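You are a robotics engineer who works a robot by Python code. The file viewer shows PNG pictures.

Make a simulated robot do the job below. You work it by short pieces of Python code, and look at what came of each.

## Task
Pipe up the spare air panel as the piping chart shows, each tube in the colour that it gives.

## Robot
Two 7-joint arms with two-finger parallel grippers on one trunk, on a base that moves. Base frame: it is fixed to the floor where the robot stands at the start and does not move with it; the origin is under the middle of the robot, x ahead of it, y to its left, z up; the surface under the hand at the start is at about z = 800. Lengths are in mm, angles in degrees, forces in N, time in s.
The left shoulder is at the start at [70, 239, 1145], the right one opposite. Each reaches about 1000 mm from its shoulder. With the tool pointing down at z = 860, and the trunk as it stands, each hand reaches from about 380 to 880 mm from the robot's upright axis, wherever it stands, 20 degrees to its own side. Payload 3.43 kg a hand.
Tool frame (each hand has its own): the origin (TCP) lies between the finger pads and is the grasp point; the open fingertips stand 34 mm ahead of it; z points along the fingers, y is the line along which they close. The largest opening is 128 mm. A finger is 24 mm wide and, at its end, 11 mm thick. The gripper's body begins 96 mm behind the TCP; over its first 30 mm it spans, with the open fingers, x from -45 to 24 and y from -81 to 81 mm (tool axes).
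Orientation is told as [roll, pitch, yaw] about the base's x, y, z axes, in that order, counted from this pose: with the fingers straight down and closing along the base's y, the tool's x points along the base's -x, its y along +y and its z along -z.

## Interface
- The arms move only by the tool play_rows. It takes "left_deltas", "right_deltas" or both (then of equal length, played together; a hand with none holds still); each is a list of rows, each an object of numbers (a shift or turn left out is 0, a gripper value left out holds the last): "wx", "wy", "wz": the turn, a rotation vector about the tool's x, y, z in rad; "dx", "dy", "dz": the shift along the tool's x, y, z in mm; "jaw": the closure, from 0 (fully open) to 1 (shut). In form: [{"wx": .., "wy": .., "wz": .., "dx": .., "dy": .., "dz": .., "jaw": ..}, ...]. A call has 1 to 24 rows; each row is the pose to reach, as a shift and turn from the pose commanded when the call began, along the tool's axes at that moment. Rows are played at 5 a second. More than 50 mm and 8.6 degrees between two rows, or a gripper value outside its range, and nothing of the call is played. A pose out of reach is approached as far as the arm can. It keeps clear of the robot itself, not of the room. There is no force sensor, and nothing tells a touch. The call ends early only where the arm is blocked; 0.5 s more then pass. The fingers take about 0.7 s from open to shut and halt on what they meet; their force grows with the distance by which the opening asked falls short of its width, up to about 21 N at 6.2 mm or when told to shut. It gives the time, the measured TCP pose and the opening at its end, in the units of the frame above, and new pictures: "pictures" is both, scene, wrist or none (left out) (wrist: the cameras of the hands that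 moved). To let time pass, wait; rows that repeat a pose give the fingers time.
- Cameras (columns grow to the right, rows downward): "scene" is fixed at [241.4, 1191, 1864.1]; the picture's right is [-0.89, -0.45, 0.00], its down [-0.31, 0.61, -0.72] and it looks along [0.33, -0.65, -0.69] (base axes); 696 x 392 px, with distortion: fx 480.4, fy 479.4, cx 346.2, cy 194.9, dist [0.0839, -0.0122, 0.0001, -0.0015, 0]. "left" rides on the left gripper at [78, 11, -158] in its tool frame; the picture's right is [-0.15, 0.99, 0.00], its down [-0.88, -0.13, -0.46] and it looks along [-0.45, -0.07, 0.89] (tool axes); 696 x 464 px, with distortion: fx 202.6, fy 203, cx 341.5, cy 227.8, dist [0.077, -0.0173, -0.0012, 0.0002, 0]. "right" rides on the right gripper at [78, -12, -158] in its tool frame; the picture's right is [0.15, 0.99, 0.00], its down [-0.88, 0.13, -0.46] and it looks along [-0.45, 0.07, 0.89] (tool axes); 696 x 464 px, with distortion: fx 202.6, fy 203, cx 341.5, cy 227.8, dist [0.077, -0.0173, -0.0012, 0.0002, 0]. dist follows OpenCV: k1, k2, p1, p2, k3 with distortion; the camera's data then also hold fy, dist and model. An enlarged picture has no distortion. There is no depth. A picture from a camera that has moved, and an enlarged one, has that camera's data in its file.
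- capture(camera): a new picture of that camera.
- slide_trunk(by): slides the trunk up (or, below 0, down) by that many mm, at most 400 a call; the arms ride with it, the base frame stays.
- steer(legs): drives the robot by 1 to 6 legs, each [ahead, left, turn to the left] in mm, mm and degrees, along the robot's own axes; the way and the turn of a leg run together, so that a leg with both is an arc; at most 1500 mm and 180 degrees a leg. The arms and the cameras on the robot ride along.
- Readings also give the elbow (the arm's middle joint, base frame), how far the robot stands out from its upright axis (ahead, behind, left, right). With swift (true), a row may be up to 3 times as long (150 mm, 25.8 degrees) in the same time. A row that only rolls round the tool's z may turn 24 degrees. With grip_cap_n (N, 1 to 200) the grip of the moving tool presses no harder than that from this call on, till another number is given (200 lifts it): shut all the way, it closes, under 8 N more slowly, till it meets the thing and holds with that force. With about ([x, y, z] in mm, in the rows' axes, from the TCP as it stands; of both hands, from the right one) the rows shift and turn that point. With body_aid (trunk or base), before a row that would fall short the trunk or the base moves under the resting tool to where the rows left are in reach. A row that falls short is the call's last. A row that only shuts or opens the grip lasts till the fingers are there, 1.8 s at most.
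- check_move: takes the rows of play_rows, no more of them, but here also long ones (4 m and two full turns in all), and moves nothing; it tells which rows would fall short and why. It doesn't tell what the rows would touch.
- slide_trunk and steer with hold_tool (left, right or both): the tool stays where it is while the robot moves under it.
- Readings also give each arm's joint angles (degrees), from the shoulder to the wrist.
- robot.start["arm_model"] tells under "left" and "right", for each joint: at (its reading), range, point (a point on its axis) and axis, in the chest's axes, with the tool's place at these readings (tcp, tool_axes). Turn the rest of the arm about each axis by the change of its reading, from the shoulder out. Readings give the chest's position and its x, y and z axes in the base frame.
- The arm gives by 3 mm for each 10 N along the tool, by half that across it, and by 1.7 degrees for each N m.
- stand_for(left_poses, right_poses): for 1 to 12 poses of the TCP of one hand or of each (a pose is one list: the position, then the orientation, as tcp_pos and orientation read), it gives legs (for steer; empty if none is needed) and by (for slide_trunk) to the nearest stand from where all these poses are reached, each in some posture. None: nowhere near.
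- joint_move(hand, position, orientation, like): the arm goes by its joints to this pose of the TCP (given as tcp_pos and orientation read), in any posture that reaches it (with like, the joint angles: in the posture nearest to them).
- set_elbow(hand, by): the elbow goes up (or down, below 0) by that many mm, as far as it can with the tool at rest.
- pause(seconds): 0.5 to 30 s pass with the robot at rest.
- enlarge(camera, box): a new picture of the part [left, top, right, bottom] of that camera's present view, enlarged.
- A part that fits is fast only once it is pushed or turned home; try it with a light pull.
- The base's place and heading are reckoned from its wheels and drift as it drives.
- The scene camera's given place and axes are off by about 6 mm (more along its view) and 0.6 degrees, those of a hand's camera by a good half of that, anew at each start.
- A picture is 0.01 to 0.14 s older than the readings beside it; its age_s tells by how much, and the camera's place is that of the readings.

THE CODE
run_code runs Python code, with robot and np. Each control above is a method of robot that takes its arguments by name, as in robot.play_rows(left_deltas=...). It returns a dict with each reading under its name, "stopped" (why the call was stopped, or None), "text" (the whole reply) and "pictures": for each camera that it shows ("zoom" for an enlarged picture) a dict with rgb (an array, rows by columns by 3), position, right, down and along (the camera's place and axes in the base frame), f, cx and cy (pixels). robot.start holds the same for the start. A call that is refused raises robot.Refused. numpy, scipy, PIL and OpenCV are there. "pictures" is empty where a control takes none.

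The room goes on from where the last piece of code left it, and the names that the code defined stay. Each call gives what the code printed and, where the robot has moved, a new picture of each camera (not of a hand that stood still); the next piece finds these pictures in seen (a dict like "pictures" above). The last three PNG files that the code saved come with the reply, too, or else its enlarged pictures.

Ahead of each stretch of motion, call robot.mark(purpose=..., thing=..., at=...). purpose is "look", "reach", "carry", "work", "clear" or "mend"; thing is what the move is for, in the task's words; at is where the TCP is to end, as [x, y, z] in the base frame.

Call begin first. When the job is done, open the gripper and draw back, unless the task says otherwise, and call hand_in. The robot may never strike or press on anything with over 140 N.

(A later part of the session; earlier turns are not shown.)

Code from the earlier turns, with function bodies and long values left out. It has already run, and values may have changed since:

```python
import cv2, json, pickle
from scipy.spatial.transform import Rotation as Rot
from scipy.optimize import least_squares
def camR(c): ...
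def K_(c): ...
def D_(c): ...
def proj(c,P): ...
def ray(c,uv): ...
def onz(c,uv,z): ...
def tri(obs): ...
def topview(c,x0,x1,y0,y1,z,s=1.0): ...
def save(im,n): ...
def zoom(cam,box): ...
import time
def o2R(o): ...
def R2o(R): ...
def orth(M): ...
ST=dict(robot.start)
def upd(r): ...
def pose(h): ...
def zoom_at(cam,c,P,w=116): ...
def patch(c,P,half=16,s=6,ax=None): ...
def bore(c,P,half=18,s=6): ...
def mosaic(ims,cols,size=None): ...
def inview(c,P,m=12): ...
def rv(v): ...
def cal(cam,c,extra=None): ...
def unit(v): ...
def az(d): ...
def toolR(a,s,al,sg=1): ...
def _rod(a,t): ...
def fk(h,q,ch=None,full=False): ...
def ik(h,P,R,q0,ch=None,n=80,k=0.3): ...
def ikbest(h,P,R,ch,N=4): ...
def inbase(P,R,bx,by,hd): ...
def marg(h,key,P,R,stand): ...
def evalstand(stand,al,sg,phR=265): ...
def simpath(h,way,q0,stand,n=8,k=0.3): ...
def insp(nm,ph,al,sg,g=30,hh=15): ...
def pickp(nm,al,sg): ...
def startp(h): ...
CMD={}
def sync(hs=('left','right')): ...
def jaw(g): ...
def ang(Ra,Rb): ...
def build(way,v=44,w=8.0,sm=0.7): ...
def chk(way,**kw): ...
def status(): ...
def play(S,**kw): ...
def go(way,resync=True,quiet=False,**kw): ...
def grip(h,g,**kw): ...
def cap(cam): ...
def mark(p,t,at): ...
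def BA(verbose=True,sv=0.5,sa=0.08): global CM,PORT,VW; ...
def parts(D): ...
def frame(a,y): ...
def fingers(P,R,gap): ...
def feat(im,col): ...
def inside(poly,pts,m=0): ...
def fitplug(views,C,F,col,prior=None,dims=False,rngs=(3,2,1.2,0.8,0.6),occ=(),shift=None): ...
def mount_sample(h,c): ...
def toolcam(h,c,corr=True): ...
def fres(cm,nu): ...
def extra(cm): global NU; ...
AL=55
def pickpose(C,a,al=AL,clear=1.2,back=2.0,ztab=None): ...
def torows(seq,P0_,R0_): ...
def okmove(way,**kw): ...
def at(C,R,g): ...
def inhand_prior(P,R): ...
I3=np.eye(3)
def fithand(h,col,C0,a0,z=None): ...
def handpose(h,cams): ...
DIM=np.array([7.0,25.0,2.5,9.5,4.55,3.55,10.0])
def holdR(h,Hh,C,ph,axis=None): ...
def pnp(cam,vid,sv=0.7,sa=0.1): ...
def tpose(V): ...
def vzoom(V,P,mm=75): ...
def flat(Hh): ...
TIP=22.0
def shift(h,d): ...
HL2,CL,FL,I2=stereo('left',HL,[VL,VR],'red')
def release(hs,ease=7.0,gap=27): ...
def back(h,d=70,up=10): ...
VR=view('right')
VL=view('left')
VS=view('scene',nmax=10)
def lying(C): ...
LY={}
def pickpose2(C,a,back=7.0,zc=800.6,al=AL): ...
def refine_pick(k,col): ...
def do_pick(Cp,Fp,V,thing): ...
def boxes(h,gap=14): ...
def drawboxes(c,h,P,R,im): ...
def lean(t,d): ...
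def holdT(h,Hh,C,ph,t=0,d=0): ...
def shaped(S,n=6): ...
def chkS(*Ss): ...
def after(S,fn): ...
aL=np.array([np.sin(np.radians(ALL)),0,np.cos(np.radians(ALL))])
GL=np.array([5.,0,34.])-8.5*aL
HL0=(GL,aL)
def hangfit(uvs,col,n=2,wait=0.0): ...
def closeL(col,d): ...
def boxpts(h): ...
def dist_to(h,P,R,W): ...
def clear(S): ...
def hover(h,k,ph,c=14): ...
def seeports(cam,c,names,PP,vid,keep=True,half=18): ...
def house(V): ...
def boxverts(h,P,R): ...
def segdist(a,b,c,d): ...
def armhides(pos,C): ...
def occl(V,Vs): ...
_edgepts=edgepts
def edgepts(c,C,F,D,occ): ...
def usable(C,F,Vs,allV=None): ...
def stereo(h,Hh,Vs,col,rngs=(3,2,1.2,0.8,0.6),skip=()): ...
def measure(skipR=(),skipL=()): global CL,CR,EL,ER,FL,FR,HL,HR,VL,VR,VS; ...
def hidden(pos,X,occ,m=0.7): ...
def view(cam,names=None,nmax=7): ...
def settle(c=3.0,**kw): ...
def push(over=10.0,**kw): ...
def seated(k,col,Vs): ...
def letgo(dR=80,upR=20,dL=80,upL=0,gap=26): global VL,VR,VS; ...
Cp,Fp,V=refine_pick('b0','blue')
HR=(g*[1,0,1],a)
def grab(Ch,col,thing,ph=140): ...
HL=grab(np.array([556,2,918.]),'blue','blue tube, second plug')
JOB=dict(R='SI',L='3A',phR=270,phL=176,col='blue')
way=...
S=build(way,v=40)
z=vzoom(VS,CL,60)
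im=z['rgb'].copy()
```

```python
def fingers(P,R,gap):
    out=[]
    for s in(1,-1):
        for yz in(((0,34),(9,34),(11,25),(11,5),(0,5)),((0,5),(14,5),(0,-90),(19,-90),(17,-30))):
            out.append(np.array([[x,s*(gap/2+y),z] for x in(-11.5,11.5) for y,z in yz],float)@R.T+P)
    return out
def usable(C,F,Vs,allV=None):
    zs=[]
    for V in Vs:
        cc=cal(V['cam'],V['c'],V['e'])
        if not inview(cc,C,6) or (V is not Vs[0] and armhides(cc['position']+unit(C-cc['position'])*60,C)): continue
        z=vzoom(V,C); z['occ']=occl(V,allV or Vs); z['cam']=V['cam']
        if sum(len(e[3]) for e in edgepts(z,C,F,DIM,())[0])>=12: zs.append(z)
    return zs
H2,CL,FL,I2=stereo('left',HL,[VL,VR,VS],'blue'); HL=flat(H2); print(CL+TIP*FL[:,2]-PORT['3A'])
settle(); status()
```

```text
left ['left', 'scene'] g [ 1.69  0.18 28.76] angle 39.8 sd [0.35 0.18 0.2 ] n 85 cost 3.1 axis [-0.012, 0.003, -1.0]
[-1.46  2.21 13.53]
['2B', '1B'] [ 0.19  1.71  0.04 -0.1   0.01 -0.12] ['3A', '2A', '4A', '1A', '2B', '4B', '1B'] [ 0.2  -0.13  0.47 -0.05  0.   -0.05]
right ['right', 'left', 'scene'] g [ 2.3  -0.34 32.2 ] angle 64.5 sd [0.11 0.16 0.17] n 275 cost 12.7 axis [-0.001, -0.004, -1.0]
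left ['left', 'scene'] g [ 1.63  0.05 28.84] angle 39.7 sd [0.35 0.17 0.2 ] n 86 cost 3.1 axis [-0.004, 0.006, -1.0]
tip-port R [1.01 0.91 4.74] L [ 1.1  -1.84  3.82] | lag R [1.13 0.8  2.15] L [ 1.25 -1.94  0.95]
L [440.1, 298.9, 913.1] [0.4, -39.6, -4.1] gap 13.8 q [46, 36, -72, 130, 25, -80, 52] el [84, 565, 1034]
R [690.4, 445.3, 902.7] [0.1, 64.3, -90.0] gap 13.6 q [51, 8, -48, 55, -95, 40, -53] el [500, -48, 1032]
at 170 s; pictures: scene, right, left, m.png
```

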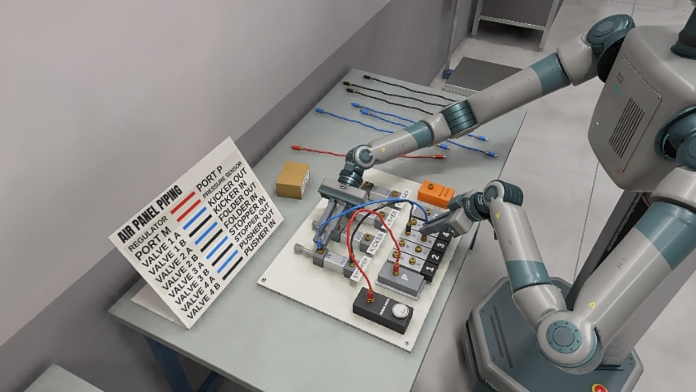

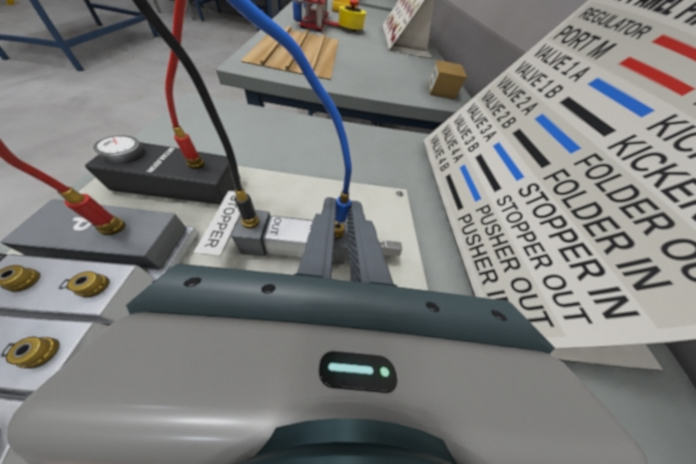

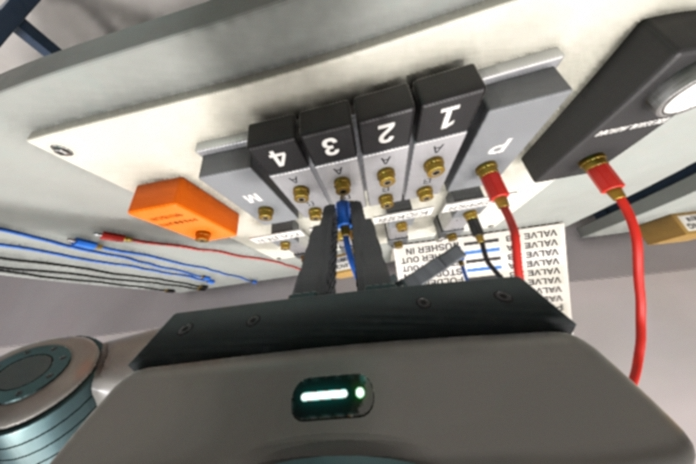

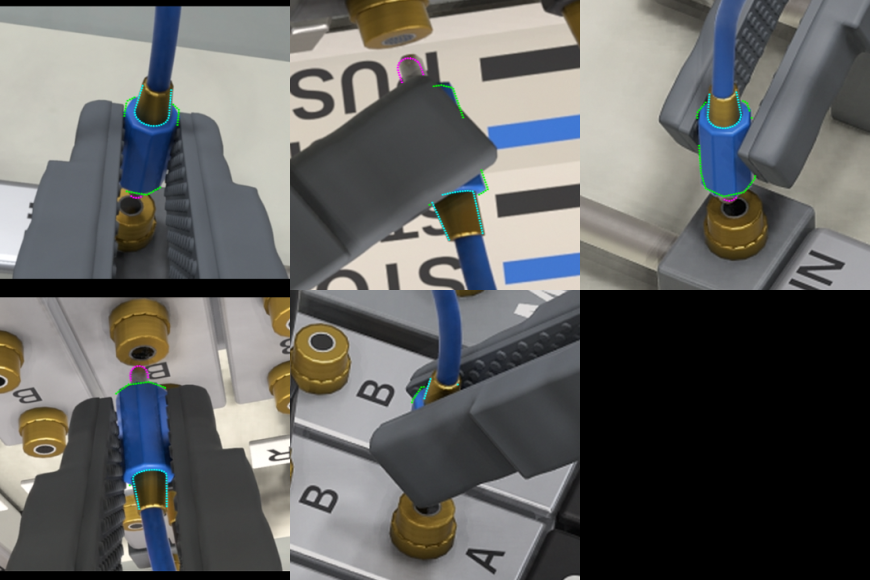

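```python
push(); status()
```

```text
['1B'] [ 0.3   0.95  0.2  -0.05  0.03 -0.07] ['2A', '3A', '1A', '4A', '2B', '1B', 'M'] [ 0.16  0.6  -0.17 -0.07  0.01 -0.06]
right ['right', 'left', 'scene'] g [ 2.54 -0.19 32.12] angle 65.8 sd [0.11 0.16 0.16] n 265 cost 13.8 axis [-0.004, -0.001, -1.0]
left ['left', 'scene'] g [-1.01  0.09 24.87] angle 41.0 sd [0.33 0.19 0.16] n 95 cost 4.5 axis [0.011, 0.009, -1.0]
tip-port R [-0.17 -0.61 -8.3 ] L [ 0.76 -1.03 -0.49] | lag R [ 0.96 -0.21 12.11] L [ 1.47 -3.13 14.39]
FACE GAP R 1.20 L 9.01 13.6 14.1
L [439.9, 299.3, 904.1] [0.6, -41.5, -4.2] gap 14.1 q [44, 36, -72, 129, 21, -76, 52] el [73, 567, 1023]
R [688.6, 444.0, 888.9] [0.1, 65.7, -89.7] gap 13.6 q [50, 6, -46, 50, -90, 40, -61] el [490, -40, 1024]
at 172 s; pictures: scene, right, left, m.png
```

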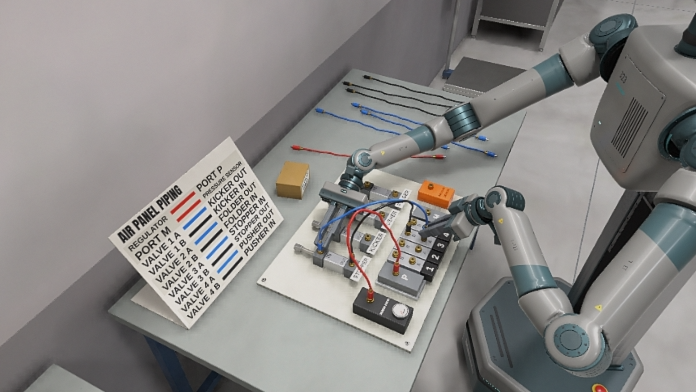

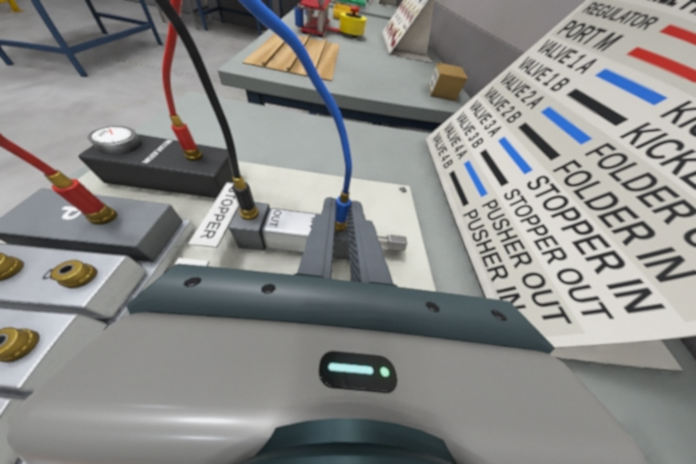

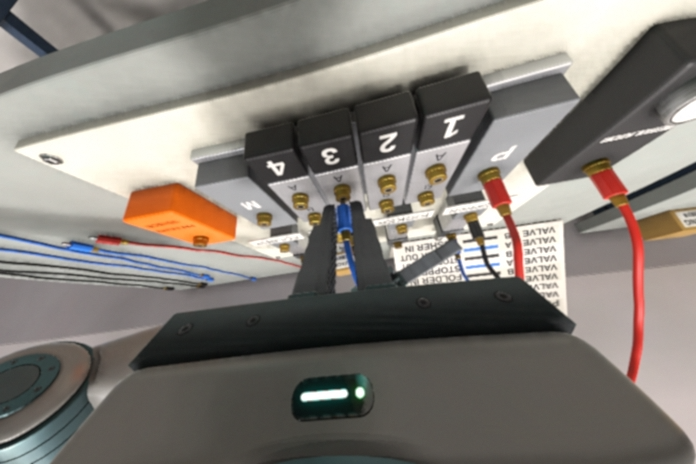

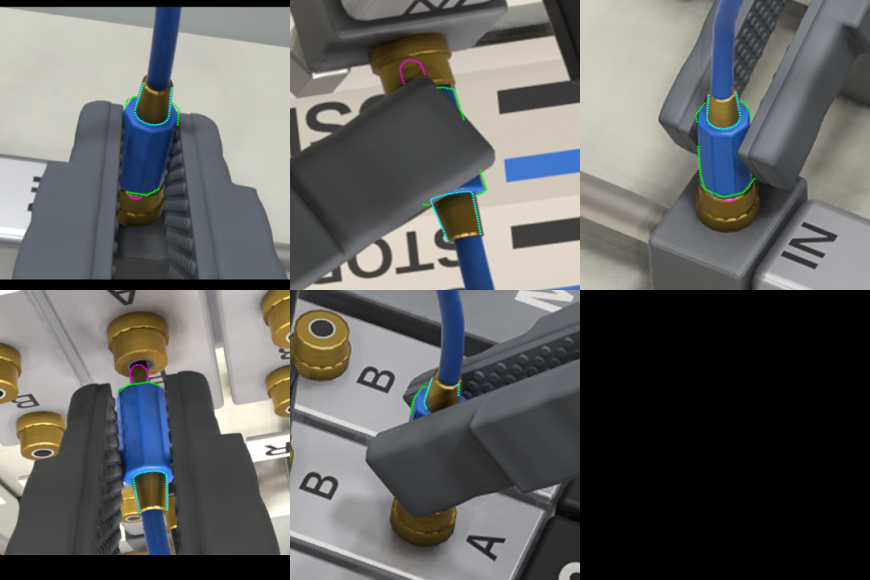

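```python
def regrip(h,up,lag,gap=20):
    P,R=shift(h,[0,0,max(0,lag-2.5)]); P2=P+[0,0,2.5+up]
    return [(P,R,1.0),(P,R,jaw(gap)),(P2,R,jaw(gap)),(P2,R,jaw(gap)),(P2,R,1.0)]
mark('mend','blue tube, both plugs',CMD['left'][0]+[0,0,16])
P,R=CMD['left']; seqL=[(P+[-0.4*t,0,16.0*t],R,1.0) for t in(.4,.8,1,1,1)]
S={'right':regrip('right',3.0,12.1-2),'left':seqL}
play({h:S[h][:2] for h in S}); play({h:S[h][2:] for h in S})
HR=(HR[0]+3.0*HR[1],HR[1]); measure(); print('FACE GAP R %.2f'%(ER[2]+9.5)); status()
```

```text
['1B'] [-0.41  0.4  -0.58 -0.03 -0.06 -0.02] ['2A', '3A', '1A', '4A', '2B', '1B', 'M'] [-1.02  0.39  0.96 -0.05 -0.02 -0.05]
right ['right', 'left', 'scene'] g [ 2.24 -0.2  32.21] angle 66.8 sd [0.11 0.16 0.17] n 255 cost 14.3 axis [-0.004, -0.041, -0.999]
left ['left', 'scene'] g [-1.06 -0.   24.29] angle 42.3 sd [0.33 0.18 0.17] n 95 cost 3.4 axis [-0.042, 0.005, -0.999]
tip-port R [ 0.11 -0.87 -8.66] L [-2.2  -0.73  2.15] | lag R [ 1.47  0.74 -0.37] L [ 0.96 -2.57  1.03]
FACE GAP R 0.84
L [437.9, 299.7, 906.5] [0.2, -39.9, -4.0] gap 13.7 q [45, 36, -72, 130, 24, -78, 52] el [76, 566, 1029]
R [690.4, 442.9, 888.9] [-0.3, 64.5, -90.1] gap 13.9 q [50, 7, -47, 53, -92, 40, -57] el [493, -44, 1023]
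at 174 s; pictures: scene, m.png
```

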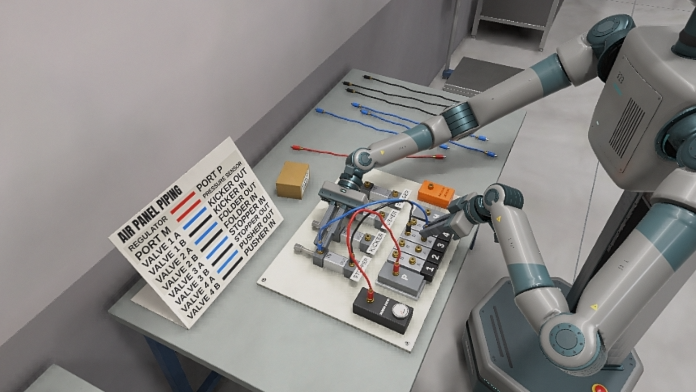

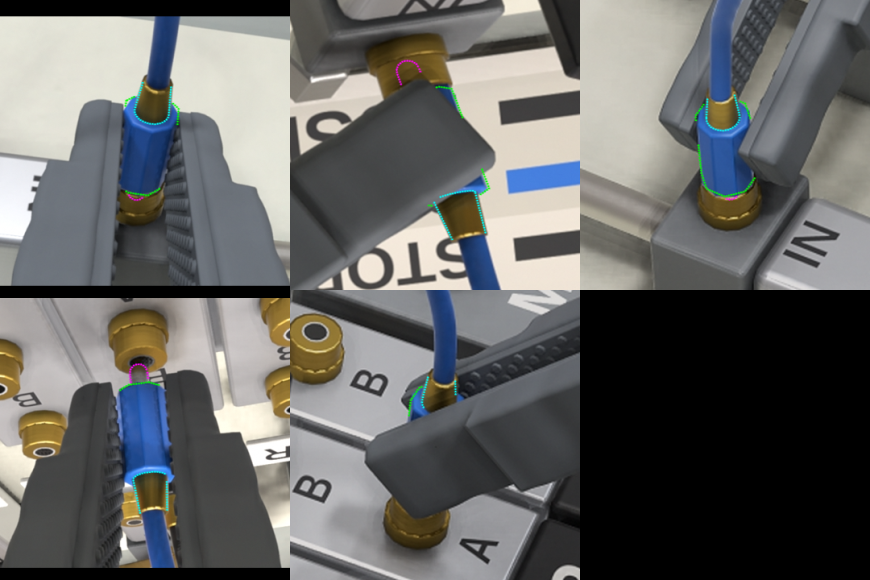

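```python
def aim(h,c,gain=1.0):
    """command that takes the measured tip to c mm above the bore, upright"""
    V=VR if h=='right' else VL; Pa,Ra=tpose(V); Pd,Rd=hover(h,JOB[h[0].upper()],JOB['ph'+h[0].upper()],c); P,R=CMD[h]
    w=Rot.from_matrix(Rd@Ra.T).as_rotvec(); w[2]=0
    if np.degrees(np.linalg.norm(w))<0.8: w*=0
    Hh=HR if h=='right' else HL; tipt=Hh[0]+TIP*Hh[1]; e=Pa+Ra@tipt-(PORT[JOB[h[0].upper()]]+[0,0,c])
    R2=rv(w)@R; return (P+R@tipt-e*np.array([gain,gain,1])-R2@tipt,R2)
P,R=CMD['right']; Pl,Rl=aim('left',1.5); P0_,R0_=CMD['left']; Rm=orth(R0_+Rl)
play({'right':[(P,R,jaw(20))]})
play({'right':[(P+[0,0.5,3.0],R,jaw(20)),(P+[0,0.8,3.8],R,jaw(20)),(P+[0,0.8,3.8],R,jaw(20))],'left':[((P0_+Pl)/2,Rm,1.),(Pl,Rl,1.),(Pl,Rl,1.)]})
grip('right',0)
HR=(HR[0]+3.0*HR[1],HR[1]); measure(); print('FACE GAP R %.2f'%(ER[2]+9.5)); status()
```

```text
right gap 13.7
['2B', '1B'] [-0.04 -0.1   0.14  0.01  0.    0.  ] ['2A', '3A', '1A', '4A', '2B', '1B', '4B'] [-0.56 -0.4   0.27 -0.04 -0.04  0.03]
right ['right', 'left', 'scene'] g [-3.36 -0.23 35.11] angle 67.5 sd [0.13 0.16 0.18] n 238 cost 11.0 axis [-0.012, -0.053, -0.999]
left ['left', 'scene'] g [-1.16  0.   24.49] angle 42.2 sd [0.33 0.19 0.16] n 97 cost 3.4 axis [-0.003, 0.003, -1.0]
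tip-port R [ 0.22 -0.71 -9.24] L [-0.56  0.6   0.89] | lag R [1.6  0.16 1.55] L [ 0.34 -2.03  0.59]
FACE GAP R 0.26
L [438.5, 302.6, 902.8] [0.1, -42.1, -3.9] gap 13.7 q [43, 37, -72, 130, 21, -76, 52] el [66, 566, 1026]
R [690.2, 443.9, 894.8] [-1.0, 64.4, -90.9] gap 13.7 q [51, 8, -48, 54, -93, 40, -55] el [494, -48, 1026]
at 177 s; pictures: scene, right, m.png
```

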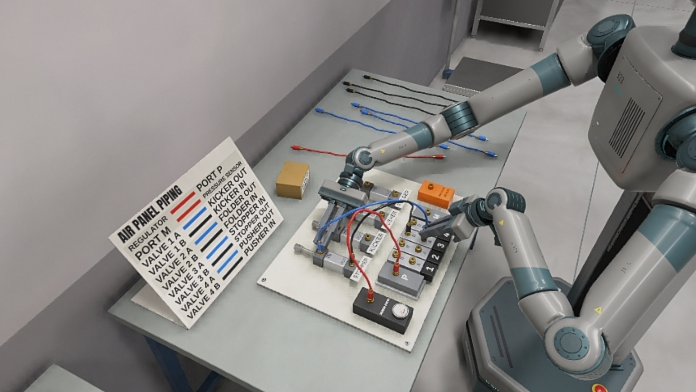

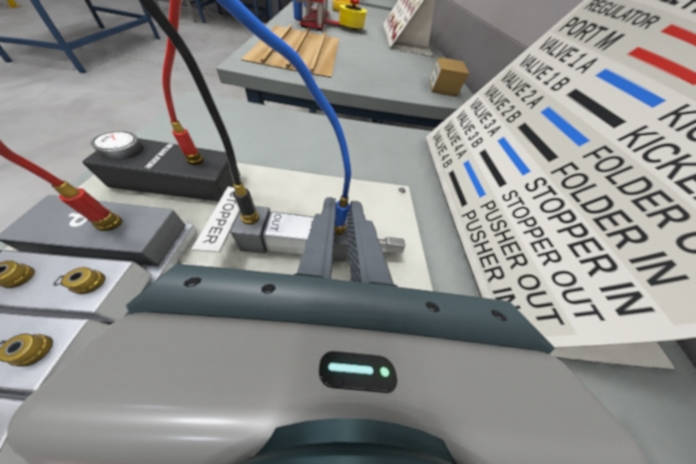

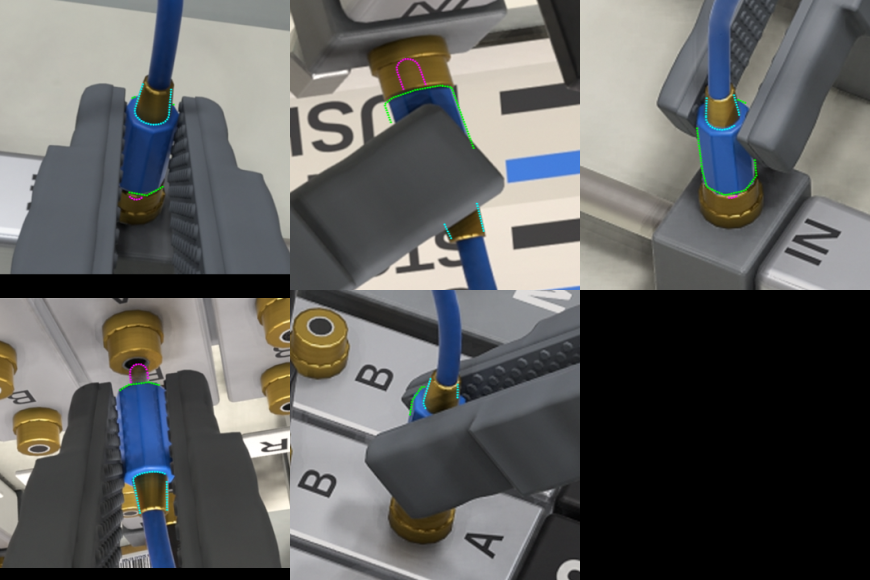

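```python
mark('work','blue tube into its fittings',CMD['left'][0]-[0,0,10])
go([{'right':shift('right',[0,-0.6,-3]),'left':shift('left',[0.35,-0.35,-0.4]),'n':1.5},{'right':shift('right',[0,-1.0,-9.5]),'left':shift('left',[0.35,-0.35,-8.5]),'v':3}],resync=False,quiet=True,sm=0.3)
measure(); print('FACE GAP R %.2f L %.2f'%(ER[2]+9.5,EL[2]+9.5))
```

```text
['1B'] [-0.38  0.24 -0.51 -0.02 -0.06 -0.01] ['2A', '3A', '1A', '4A', '2B', '1B', 'M'] [ 0.7  -0.45  0.72 -0.03  0.03 -0.02]
right ['right', 'left', 'scene'] g [-3.15 -0.28 34.85] angle 66.9 sd [0.12 0.16 0.17] n 243 cost 10.6 axis [-0.008, -0.023, -1.0]
left ['left', 'scene'] g [-1.19  0.06 24.55] angle 42.2 sd [0.33 0.2  0.16] n 98 cost 3.5 axis [0.009, 0.005, -1.0]
tip-port R [ 0.13 -0.48 -9.37] L [-0.35 -0.05 -1.23] | lag R [ 1.44  0.52 10.05] L [-0.36 -2.52  6.78]
FACE GAP R 0.13 L 8.27
at 178 s; pictures: scene, m.png
```

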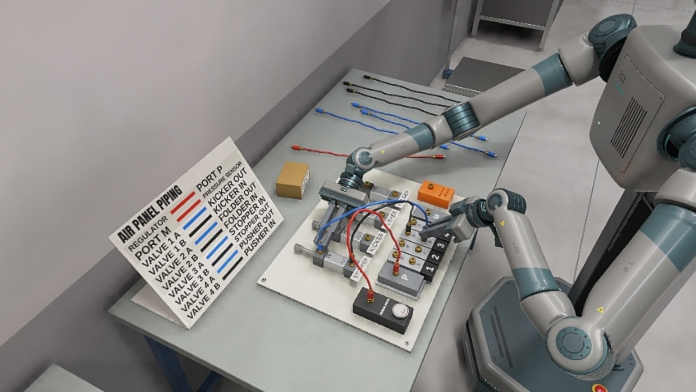

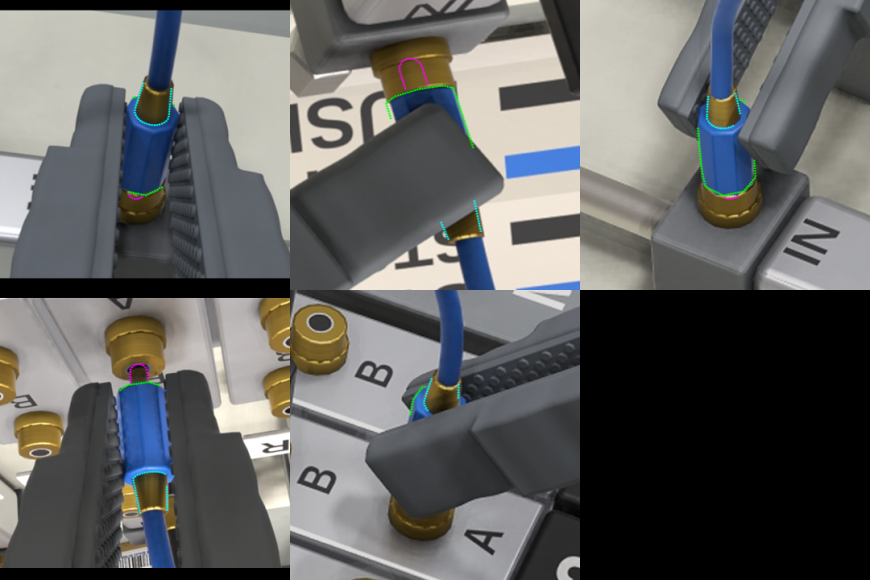

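```python
go([{'right':shift('right',[0,0,6]),'left':shift('left',[0,0,-9.0]),'v':3}],resync=False,quiet=True,sm=0.3)
measure(); print('FACE GAP R %.2f L %.2f'%(ER[2]+9.5,EL[2]+9.5))
```

```text
['1B'] [-0.21  1.03 -0.49 -0.06 -0.04 -0.07] ['2A', '1A', '4A', '2B', '1B', 'M'] [ 0.16 -1.02  0.17  0.01 -0.03 -0.  ]
right ['right', 'left', 'scene'] g [-3.16 -0.24 34.82] angle 66.9 sd [0.13 0.16 0.17] n 238 cost 10.5 axis [-0.005, -0.033, -0.999]
left ['left', 'scene'] g [-1.62  0.21 22.78] angle 45.6 sd [0.33 0.19 0.15] n 98 cost 4.6 axis [-0.048, 0.001, -0.999]
tip-port R [ 0.03 -0.49 -9.33] L [-2.77  0.42 -5.13] | lag R [1.17 0.94 4.38] L [-0.66 -2.1  10.23]
FACE GAP R 0.17 L 4.37
at 179 s; pictures: scene, left, m.png
```

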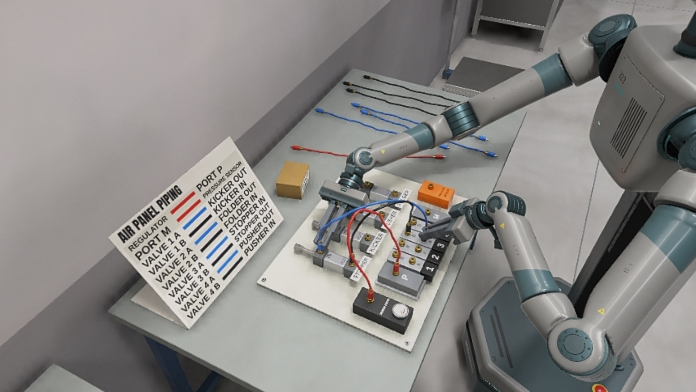

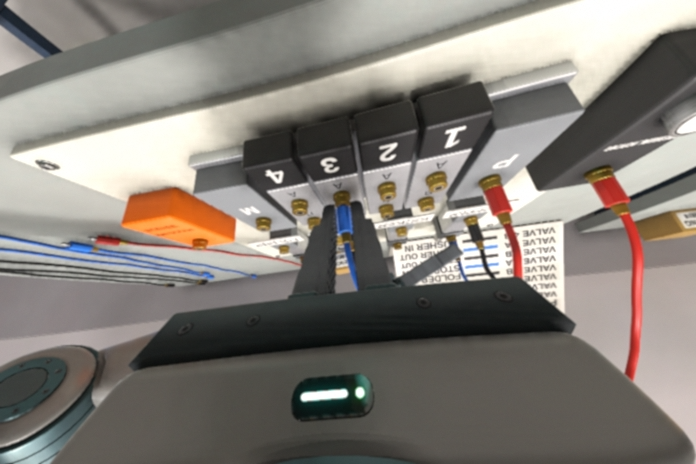

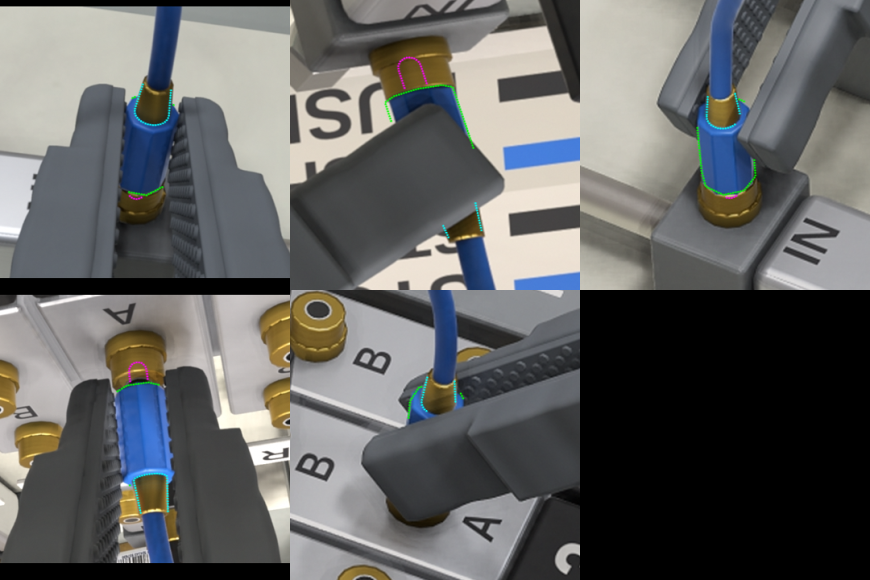

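```python
mark('mend','blue tube, valve 3 A plug',CMD['left'][0]+[0,0,10])
P,R=shift('left',[0,0,7.5])
play({'left':[(P,R,1.0),(P,R,jaw(21))]})
play({'left':[(P+[0,0,5],R,jaw(21)),(P+[0,0,8.5],R,jaw(21)),(P+[0,0,8.5],R,jaw(21))]}); grip('left',0)
HL=(np.array([-1.2,0,24.5])+4.5*HL[1],unit([np.sin(np.radians(42.5)),0,np.cos(np.radians(42.5))]))
measure(); print('FACE GAP R %.2f L %.2f'%(ER[2]+9.5,EL[2]+9.5))
```

```text
left gap 13.9
['1B'] [ 0.15  1.09 -0.05 -0.06  0.01 -0.08] ['2A', '1A', '4A', '2B', '1B', 'M'] [ 0.33  0.88  0.34 -0.08  0.03  0.03]
right ['right', 'left', 'scene'] g [-3.69 -0.51 35.44] angle 66.5 sd [0.12 0.17 0.19] n 241 cost 14.2 axis [-0.011, -0.027, -1.0]
left ['left', 'scene'] g [ 5.    0.19 27.3 ] angle 44.6 sd [0.36 0.12 0.18] n 85 cost 3.5 axis [-0.043, -0.005, -0.999]
tip-port R [ 0.35 -0.36 -9.35] L [-2.36  0.57 -5.41] | lag R [2.03 0.61 5.13] L [ 1.65 -1.9   1.92]
FACE GAP R 0.15 L 4.09
at 181 s; pictures: scene, left, m.png
```

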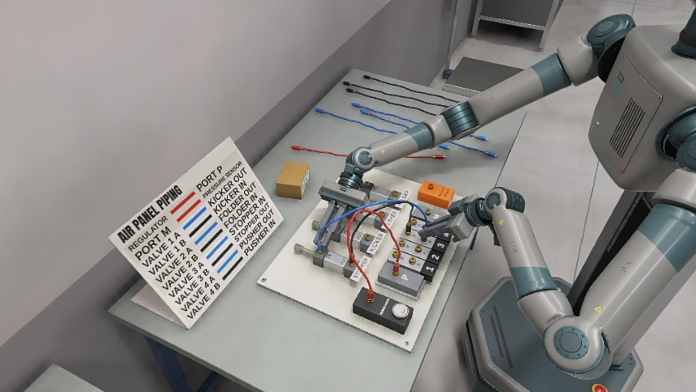

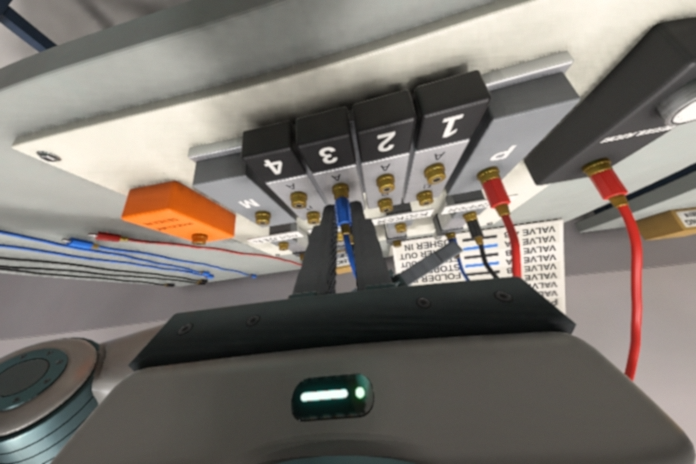

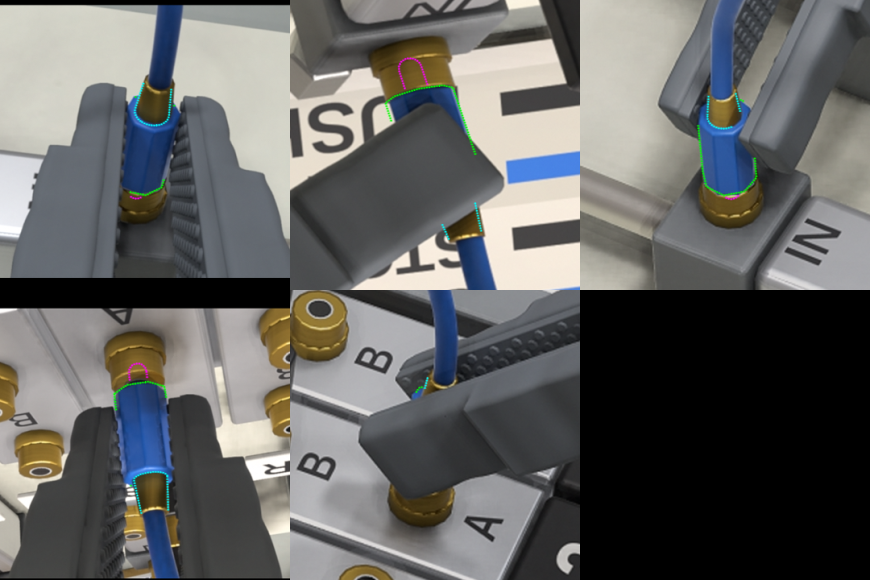

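```python
mark('work','blue tube into valve 3 A',CMD['left'][0]-[0,0,4])
go([{'left':shift('left',[0.3,0,-12.5]),'v':4}],resync=False,quiet=True,sm=0.3)
measure(); print('FACE GAP R %.2f L %.2f'%(ER[2]+9.5,EL[2]+9.5)); seated('3A','blue',[VL,VR,VS]);
```

```text
['1B'] [-0.05  0.45 -0.15 -0.03 -0.01 -0.03] ['2A', '1A', '4A', '2B', '1B', 'M'] [ 0.01  0.42  0.1  -0.07 -0.   -0.14]
right ['right', 'left', 'scene'] g [-3.43 -0.38 35.18] angle 66.6 sd [0.12 0.16 0.18] n 241 cost 12.3 axis [-0.008, -0.03, -1.0]
left ['left'] g [ 5.33  0.19 26.17] angle 43.7 sd [1.5  0.21 0.8 ] n 76 cost 2.4 axis [-0.011, -0.002, -1.0]
tip-port R [ 0.21 -0.38 -9.25] L [-2.88  0.4  -8.35] | lag R [1.59 0.8  4.91] L [ 0.78 -2.28 10.68]
FACE GAP R 0.25 L 1.15
3A ['left'] face-port [-0.05  0.01 -0.27] tilt 1.4 n 74 cost 3.0
at 182 s; pictures: scene, left, m.png
```

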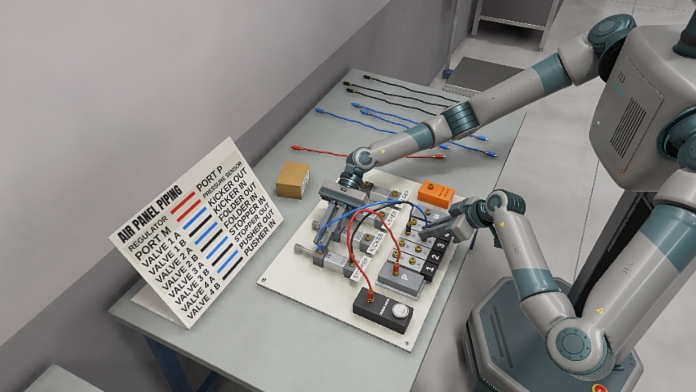

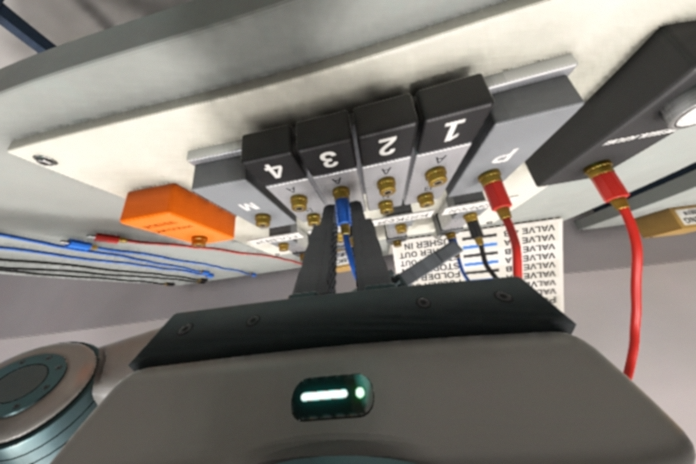

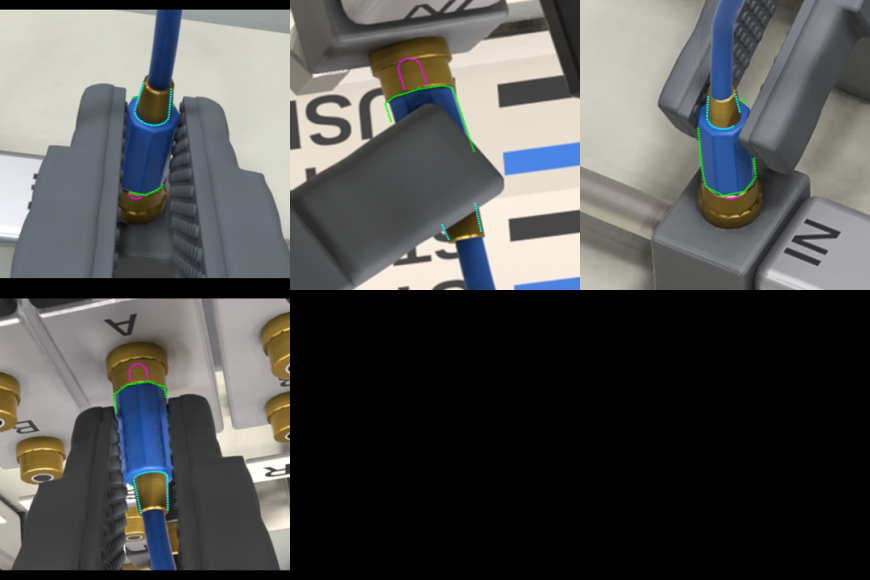

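```python
letgo(dR=80,upR=35,dL=60,upL=10)
```

```text
L [399.8, 303.0, 951.2] [0.1, -42.0, -4.0] gap 25.8 q [45, 40, -70, 140, 24, -83, 54] el [61, 588, 1047]
R [690.6, 372.7, 963.9] [0.2, 64.4, -89.9] gap 26.0 q [49, 20, -48, 75, -100, 44, -38] el [519, -133, 1033]
['KI', '1B', '4A', '2A', '1A'] ['2A', '1A', '4A', '2B', '1B', 'M', '4B']
SI ['right', 'left', 'scene'] face-port [ 0.05 -0.07  0.1 ] tilt 1.1 n 442 cost 19.3
3A ['left', 'right', 'scene'] face-port [-0.08  0.03  0.25] tilt 1.8 n 620 cost 20.6
at 185 s; pictures: scene, right, left, m.png
```

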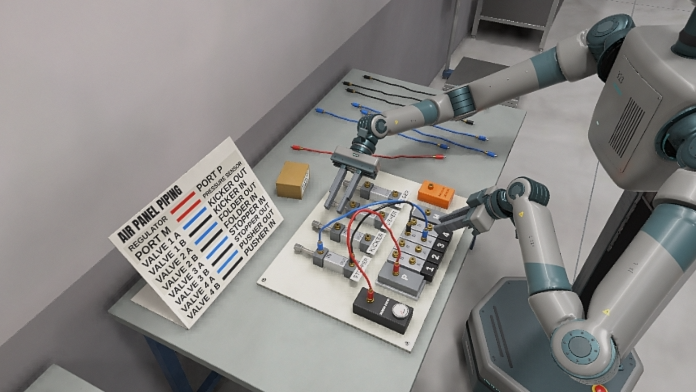

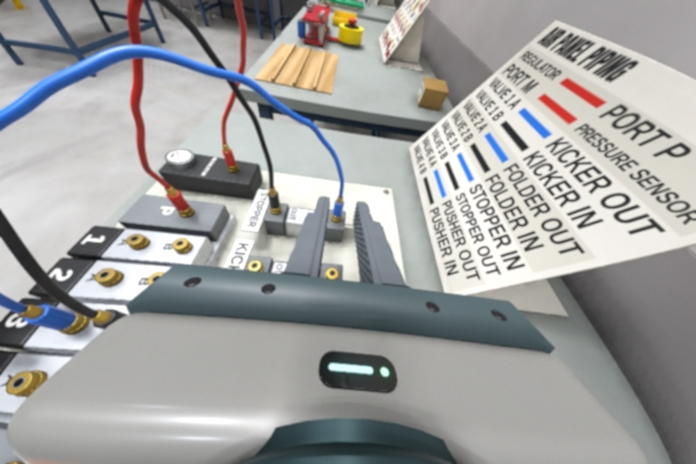

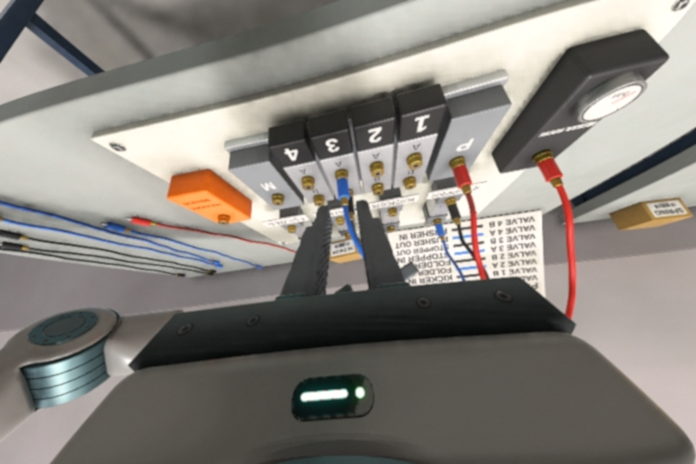

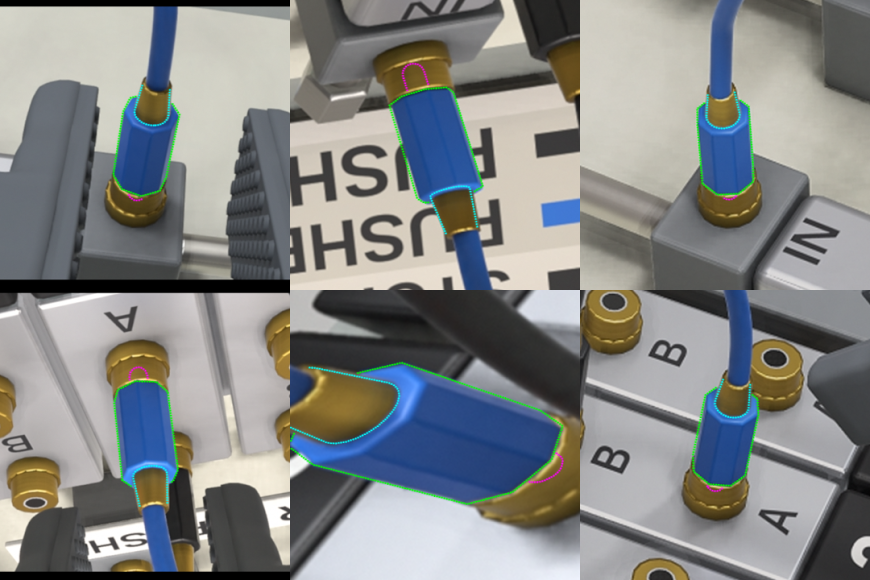

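```python
za=cal('scene',zoom('scene',[305,180,455,310])); save(za['rgb'],'m.png')
```

```text
at 185 s; pictures: m.png
```

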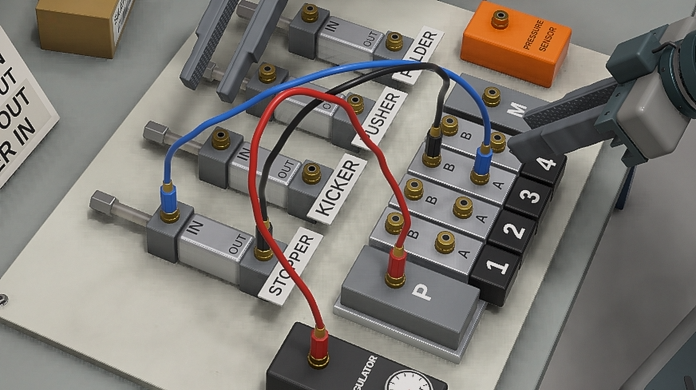

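```python
from scipy.interpolate import BSpline
NC=10; KN=np.r_[[0]*3,np.linspace(0,1,NC-2),[1]*3]; BM=BSpline.design_matrix(np.linspace(0,1-1e-9,120),KN,3).toarray()
def curve(k1,k2,obs,L=462):
    A=PORT[k1]+[0,0,35]; B=PORT[k2]+[0,0,35]; d=np.linalg.norm(A-B); t=np.linspace(0,1,NC)[1:-1]
    X0=A+(B-A)*((1-np.cos(np.pi*t))/2)[:,None]+np.outer(np.sin(np.pi*t),[0,0,np.sqrt(max(L*L-d*d,1))/2.2])
    rays=[(c['position'],ray(c,uv)) for c,uvs in obs for uv in uvs]
    def f(x):
        Q=np.vstack([A,x.reshape(-1,3),B]); X=BM@Q; s=np.linalg.norm(np.diff(X,axis=0),axis=1); r=[]
        for p,dd in rays:
            Y=np.cross(X-p,dd); a=Y[:-1]; b=Y[1:]-a; u=np.clip(-(a*b).sum(1)/((b*b).sum(1)+1e-9),0,1); r.append(np.linalg.norm(a+b*u[:,None],axis=1).min()/2)
        return np.r_[r,(s-L/119)*1.0,np.diff(X,2,axis=0).ravel()*3,(Q[1]-A)[:2]/4,(Q[-2]-B)[:2]/4]
    s=least_squares(f,X0.ravel(),max_nfev=60); X=BM@np.vstack([A,s.x.reshape(-1,3),B]); print(k1,k2,'res',np.abs(s.fun[:len(rays)]).max().round(1)*2,X[::12].round().astype(int).tolist()); return X
cr=cal('right',VR['c'],VR['e']); cl=cal('left',VL['c'],VL['e'])
ARCH={}
ARCH['P']=curve('P','REG',[(za,[(398,205),(380,152),(345,103),(298,91),(258,135),(255,200),(300,283)]),(cr,[(143,150),(137,80),(134,5),(230,100),(243,40),(240,3)]),(cl,[(470,210),(486,280),(570,220),(571,310)])])
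ARCH['3B']=curve('3B','SO',[(za,[(440,105),(440,72),(400,70),(345,88),(300,118),(265,165)]),(cr,[(40,275),(3,222),(265,150),(235,90),(200,42),(165,3)]),(cl,[(470,255),(480,280)])])
ARCH['3A']=curve('3A','SI',[(za,[(483,108),(448,72),(390,63),(300,82),(220,118),(172,152)]),(cr,[(3,118),(60,78),(130,52),(230,76),(300,113),(335,160)]),(cl,[(360,255),(450,258),(463,280)])])
def topplot(extra=None):
    im=np.full((620,520,3),235,np.uint8); T=lambda P:(int(640-P[1])*520//620,int(900-P[0]))
    T=lambda P:(int((640-P[1])*0.82),int((860-P[0])*0.82+30))
    for k,P in PORT.items(): cv2.circle(im,T(P),5,(200,150,0),-1); cv2.putText(im,k,(T(P)[0]+5,T(P)[1]+12),0,.35,(0,0,0),1)
    for k,X in ARCH.items():
        for a,b in zip(X[:-1],X[1:]): cv2.line(im,T(a),T(b),(int(np.clip((a[2]-890)*1.3,0,255)),0,int(np.clip(255-(a[2]-890)*1.3,0,255))),2)
    return im[:460]
save(topplot(),'m.png')
```

```text
P REG res 6.6 [[480, 445, 899], [495, 433, 961], [502, 457, 1005], [499, 496, 1037], [511, 494, 1083], [547, 496, 1098], [575, 517, 1074], [569, 542, 1030], [545, 553, 987], [519, 553, 943]]
3B SO res 1.4 [[504, 300, 899], [500, 311, 944], [494, 332, 986], [490, 358, 1025], [494, 391, 1058], [514, 430, 1075], [543, 459, 1065], [570, 471, 1031], [589, 473, 988], [596, 472, 942]]
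3A SI res 2.4 [[456, 300, 899], [462, 305, 945], [478, 321, 985], [502, 346, 1016], [527, 380, 1038], [558, 414, 1045], [592, 443, 1035], [626, 465, 1012], [660, 474, 981], [682, 474, 941]]
at 185 s; pictures: m.png
```

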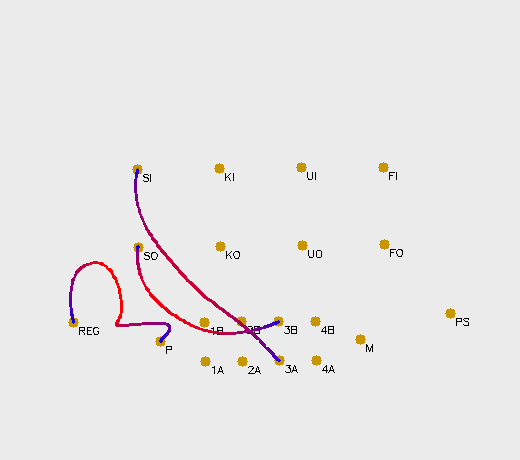

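```python
def pickpose2(C,a,back=9.0,zc=801.0,al=AL): return pickpose(C,a,al=al,back=back,ztab=zc,clear=0)
def to_pick(k,col,first,gap=32):
    global Cp,Fp,V
    Pg,Rg=pickpose2(LY[k][0],LY[k][1][:,2]); sync(); p,R=pose('right'); pre=Pg-42*Rg[:,2]+[0,0,3]
    way=[{'right':(p+np.array(first,float),R),'rj':30},{'right':(pre-22*Rg[:,2],Rg),'rj':gap},{'right':(pre,Rg),'v':14}]
    if okmove(way+[{'right':(Pg,Rg)}]):
        mark('reach','%s tube, first plug'%col,Pg); go(way); status(); Cp,Fp,V=refine_pick(k,col)
to_pick('k2','black',[-10,-130,40])
```

```text
24 rows; every row is in reach
23 rows t 190.6 {'right': ([0.9, -2.3, -0.2], np.float64(0.19))}
L [400.4, 301.9, 950.7] [0.3, -41.9, -4.2] gap 25.8 q [45, 40, -70, 140, 24, -83, 54] el [58, 582, 1046]
R [566.8, -379.2, 872.9] [-0.1, -35.0, 176.7] gap 31.9 q [27, 81, -52, 87, -78, 95, 32] el [419, -524, 1209]
k2 moved [-0.    0.4   0.09] az 181.2 n 128 cost 8.0 cam-tcp [-0.09 -0.75 -0.43]
at 191 s; pictures: scene, right, m.png
```

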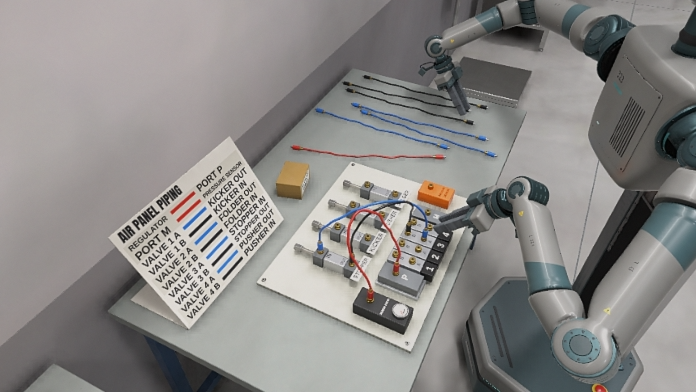

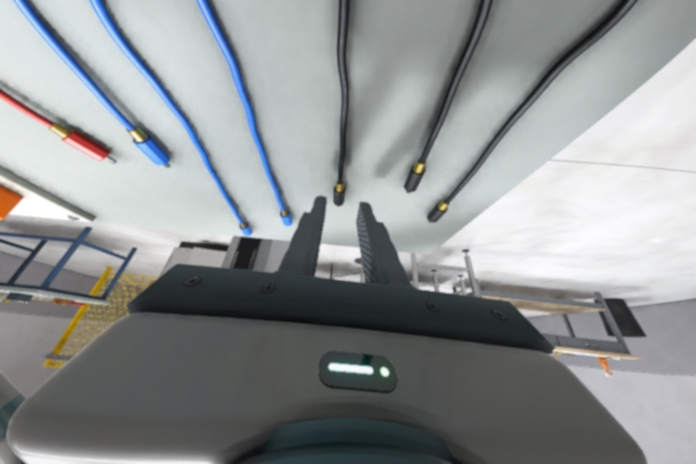

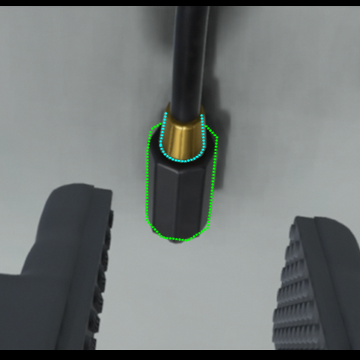

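```python
HANG=np.array([565,10,916.]); WAIT=holdR('left',HL0,HANG+95*az(140)+[0,0,62],140)
def pick_lift(col,ylift,xlift=720,lw=None,endlean=(28,165),endC=(660,-70,1310)):
    global HR
    g,a=do_pick(Cp,Fp,V,'%s tube, first plug'%col); HR=(g*[1,0,1],unit([-np.sin(np.radians(57)),0,np.cos(np.radians(57))]))
    if not 12.8<ST['right_finger_gap']<15.3: print('odd gap'); return
    sync(); p,R=pose('right'); pl,Rl=pose('left')
    lw=lw or [holdR('left',HL0,[415,235,975],168),holdR('left',HL0,[430,190,980],155),holdR('left',HL0,[440,160,980],148),holdR('left',HL0,[465,115,978],142)]
    S1=build([{'right':(p+[10,0,50],R),'left':(pl+[-3,-8,8],Rl),'v':35},
          {'right':holdT('right',HR,[xlift-20,ylift,1170],235,30,0),'left':lw[0],'lj':56},
          {'right':holdT('right',HR,[xlift,ylift,1235],240,25,0),'left':lw[1],'n':6}])
    ym=(ylift+endC[1])/2
    S2=after(S1,lambda:shaped(build([{'right':holdT('right',HR,[xlift-5,ylift+0.12*(endC[1]-ylift),1290],245,25,20),'left':lw[2]},
          {'right':holdT('right',HR,[(xlift+endC[0])/2,ym,1310],258,25,endlean[1]*0.55),'left':lw[3]},
          {'right':holdT('right',HR,endC,270,*endlean),'left':WAIT}],sm=0.3)))
    if chkS(S1,S2):
        mark('carry','%s tube'%col,S2['right'][-1][0]); play(S1); play(S2); status()
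pick_lift('black',-372)
```

```text
5 rows t 191.9 {'right': ([-1.0, 0.9, -1.4], np.float64(0.51))}
right gap 13.7
expected in tool [ 1.25  1.01 32.78] pose [ 540.98 -372.57  834.82] [   0.03  -34.98 -179.02]
[20, 15] every row is in reach
L [479.8, 82.9, 1001.5] [-0.1, -38.0, -39.5] gap 55.9 q [61, 12, -75, 124, 48, -80, 33] el [254, 473, 1077]
R [654.2, -96.2, 1328.0] [38.0, 42.6, -60.2] gap 13.6 q [57, 78, -16, 117, -73, 75, -36] el [462, -500, 1248]
at 202 s; pictures: scene, right, left
```

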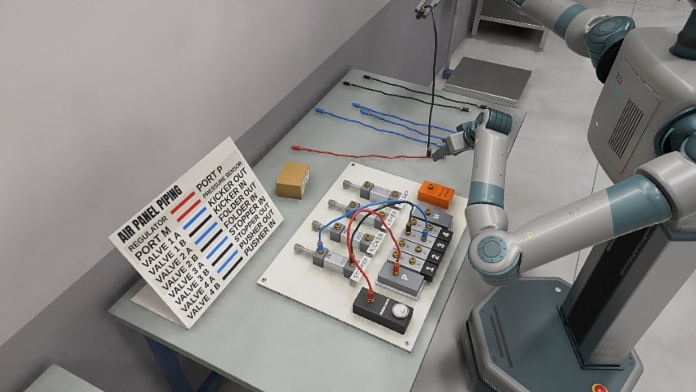

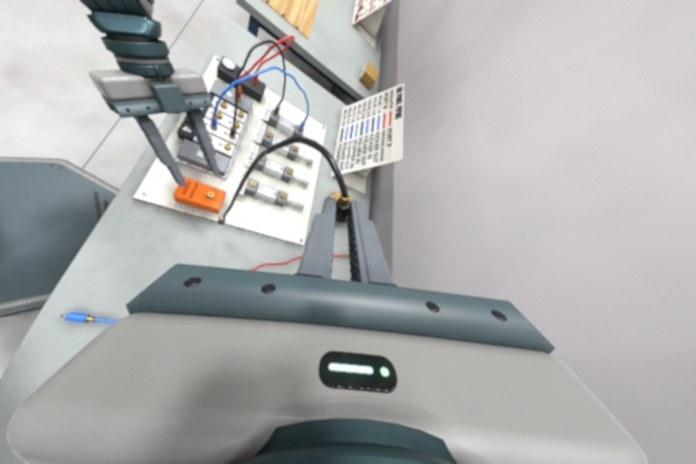

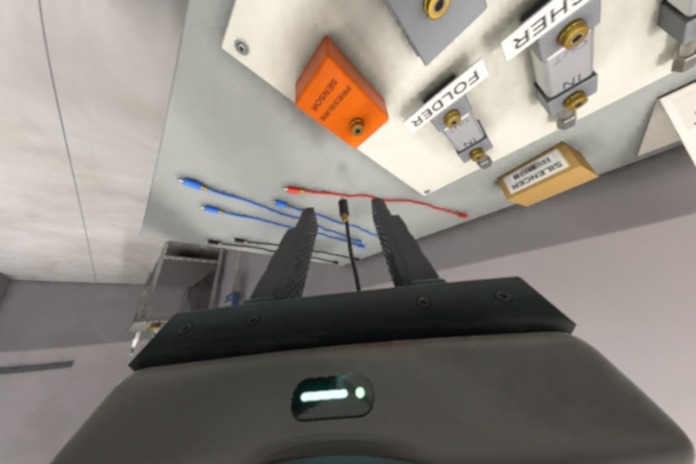

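```python
Cs=hangfit({'scene':(429,153),'right':(222,219),'left':(343,208)},'black',n=2)
```

```text
rough [557.08  13.13 918.66] [1.7, 2.4, 1.3]
[571.01  12.3  911.73] [0.3, 0.8, 0.9] fit [570.1   13.6  912.98] [-0.    0.02 -1.  ] sh [-0.51 -0.37 -0.16 -1.12 -1.45  0.26]
[579.34  13.11 910.42] [0.5, 0.3, 0.6] fit [579.19  14.86 912.73] [ 0.01  0.02 -1.  ] sh [ 0.62 -0.55  0.11  0.61 -0.29 -0.42]
at 207 s; pictures: m.png
```

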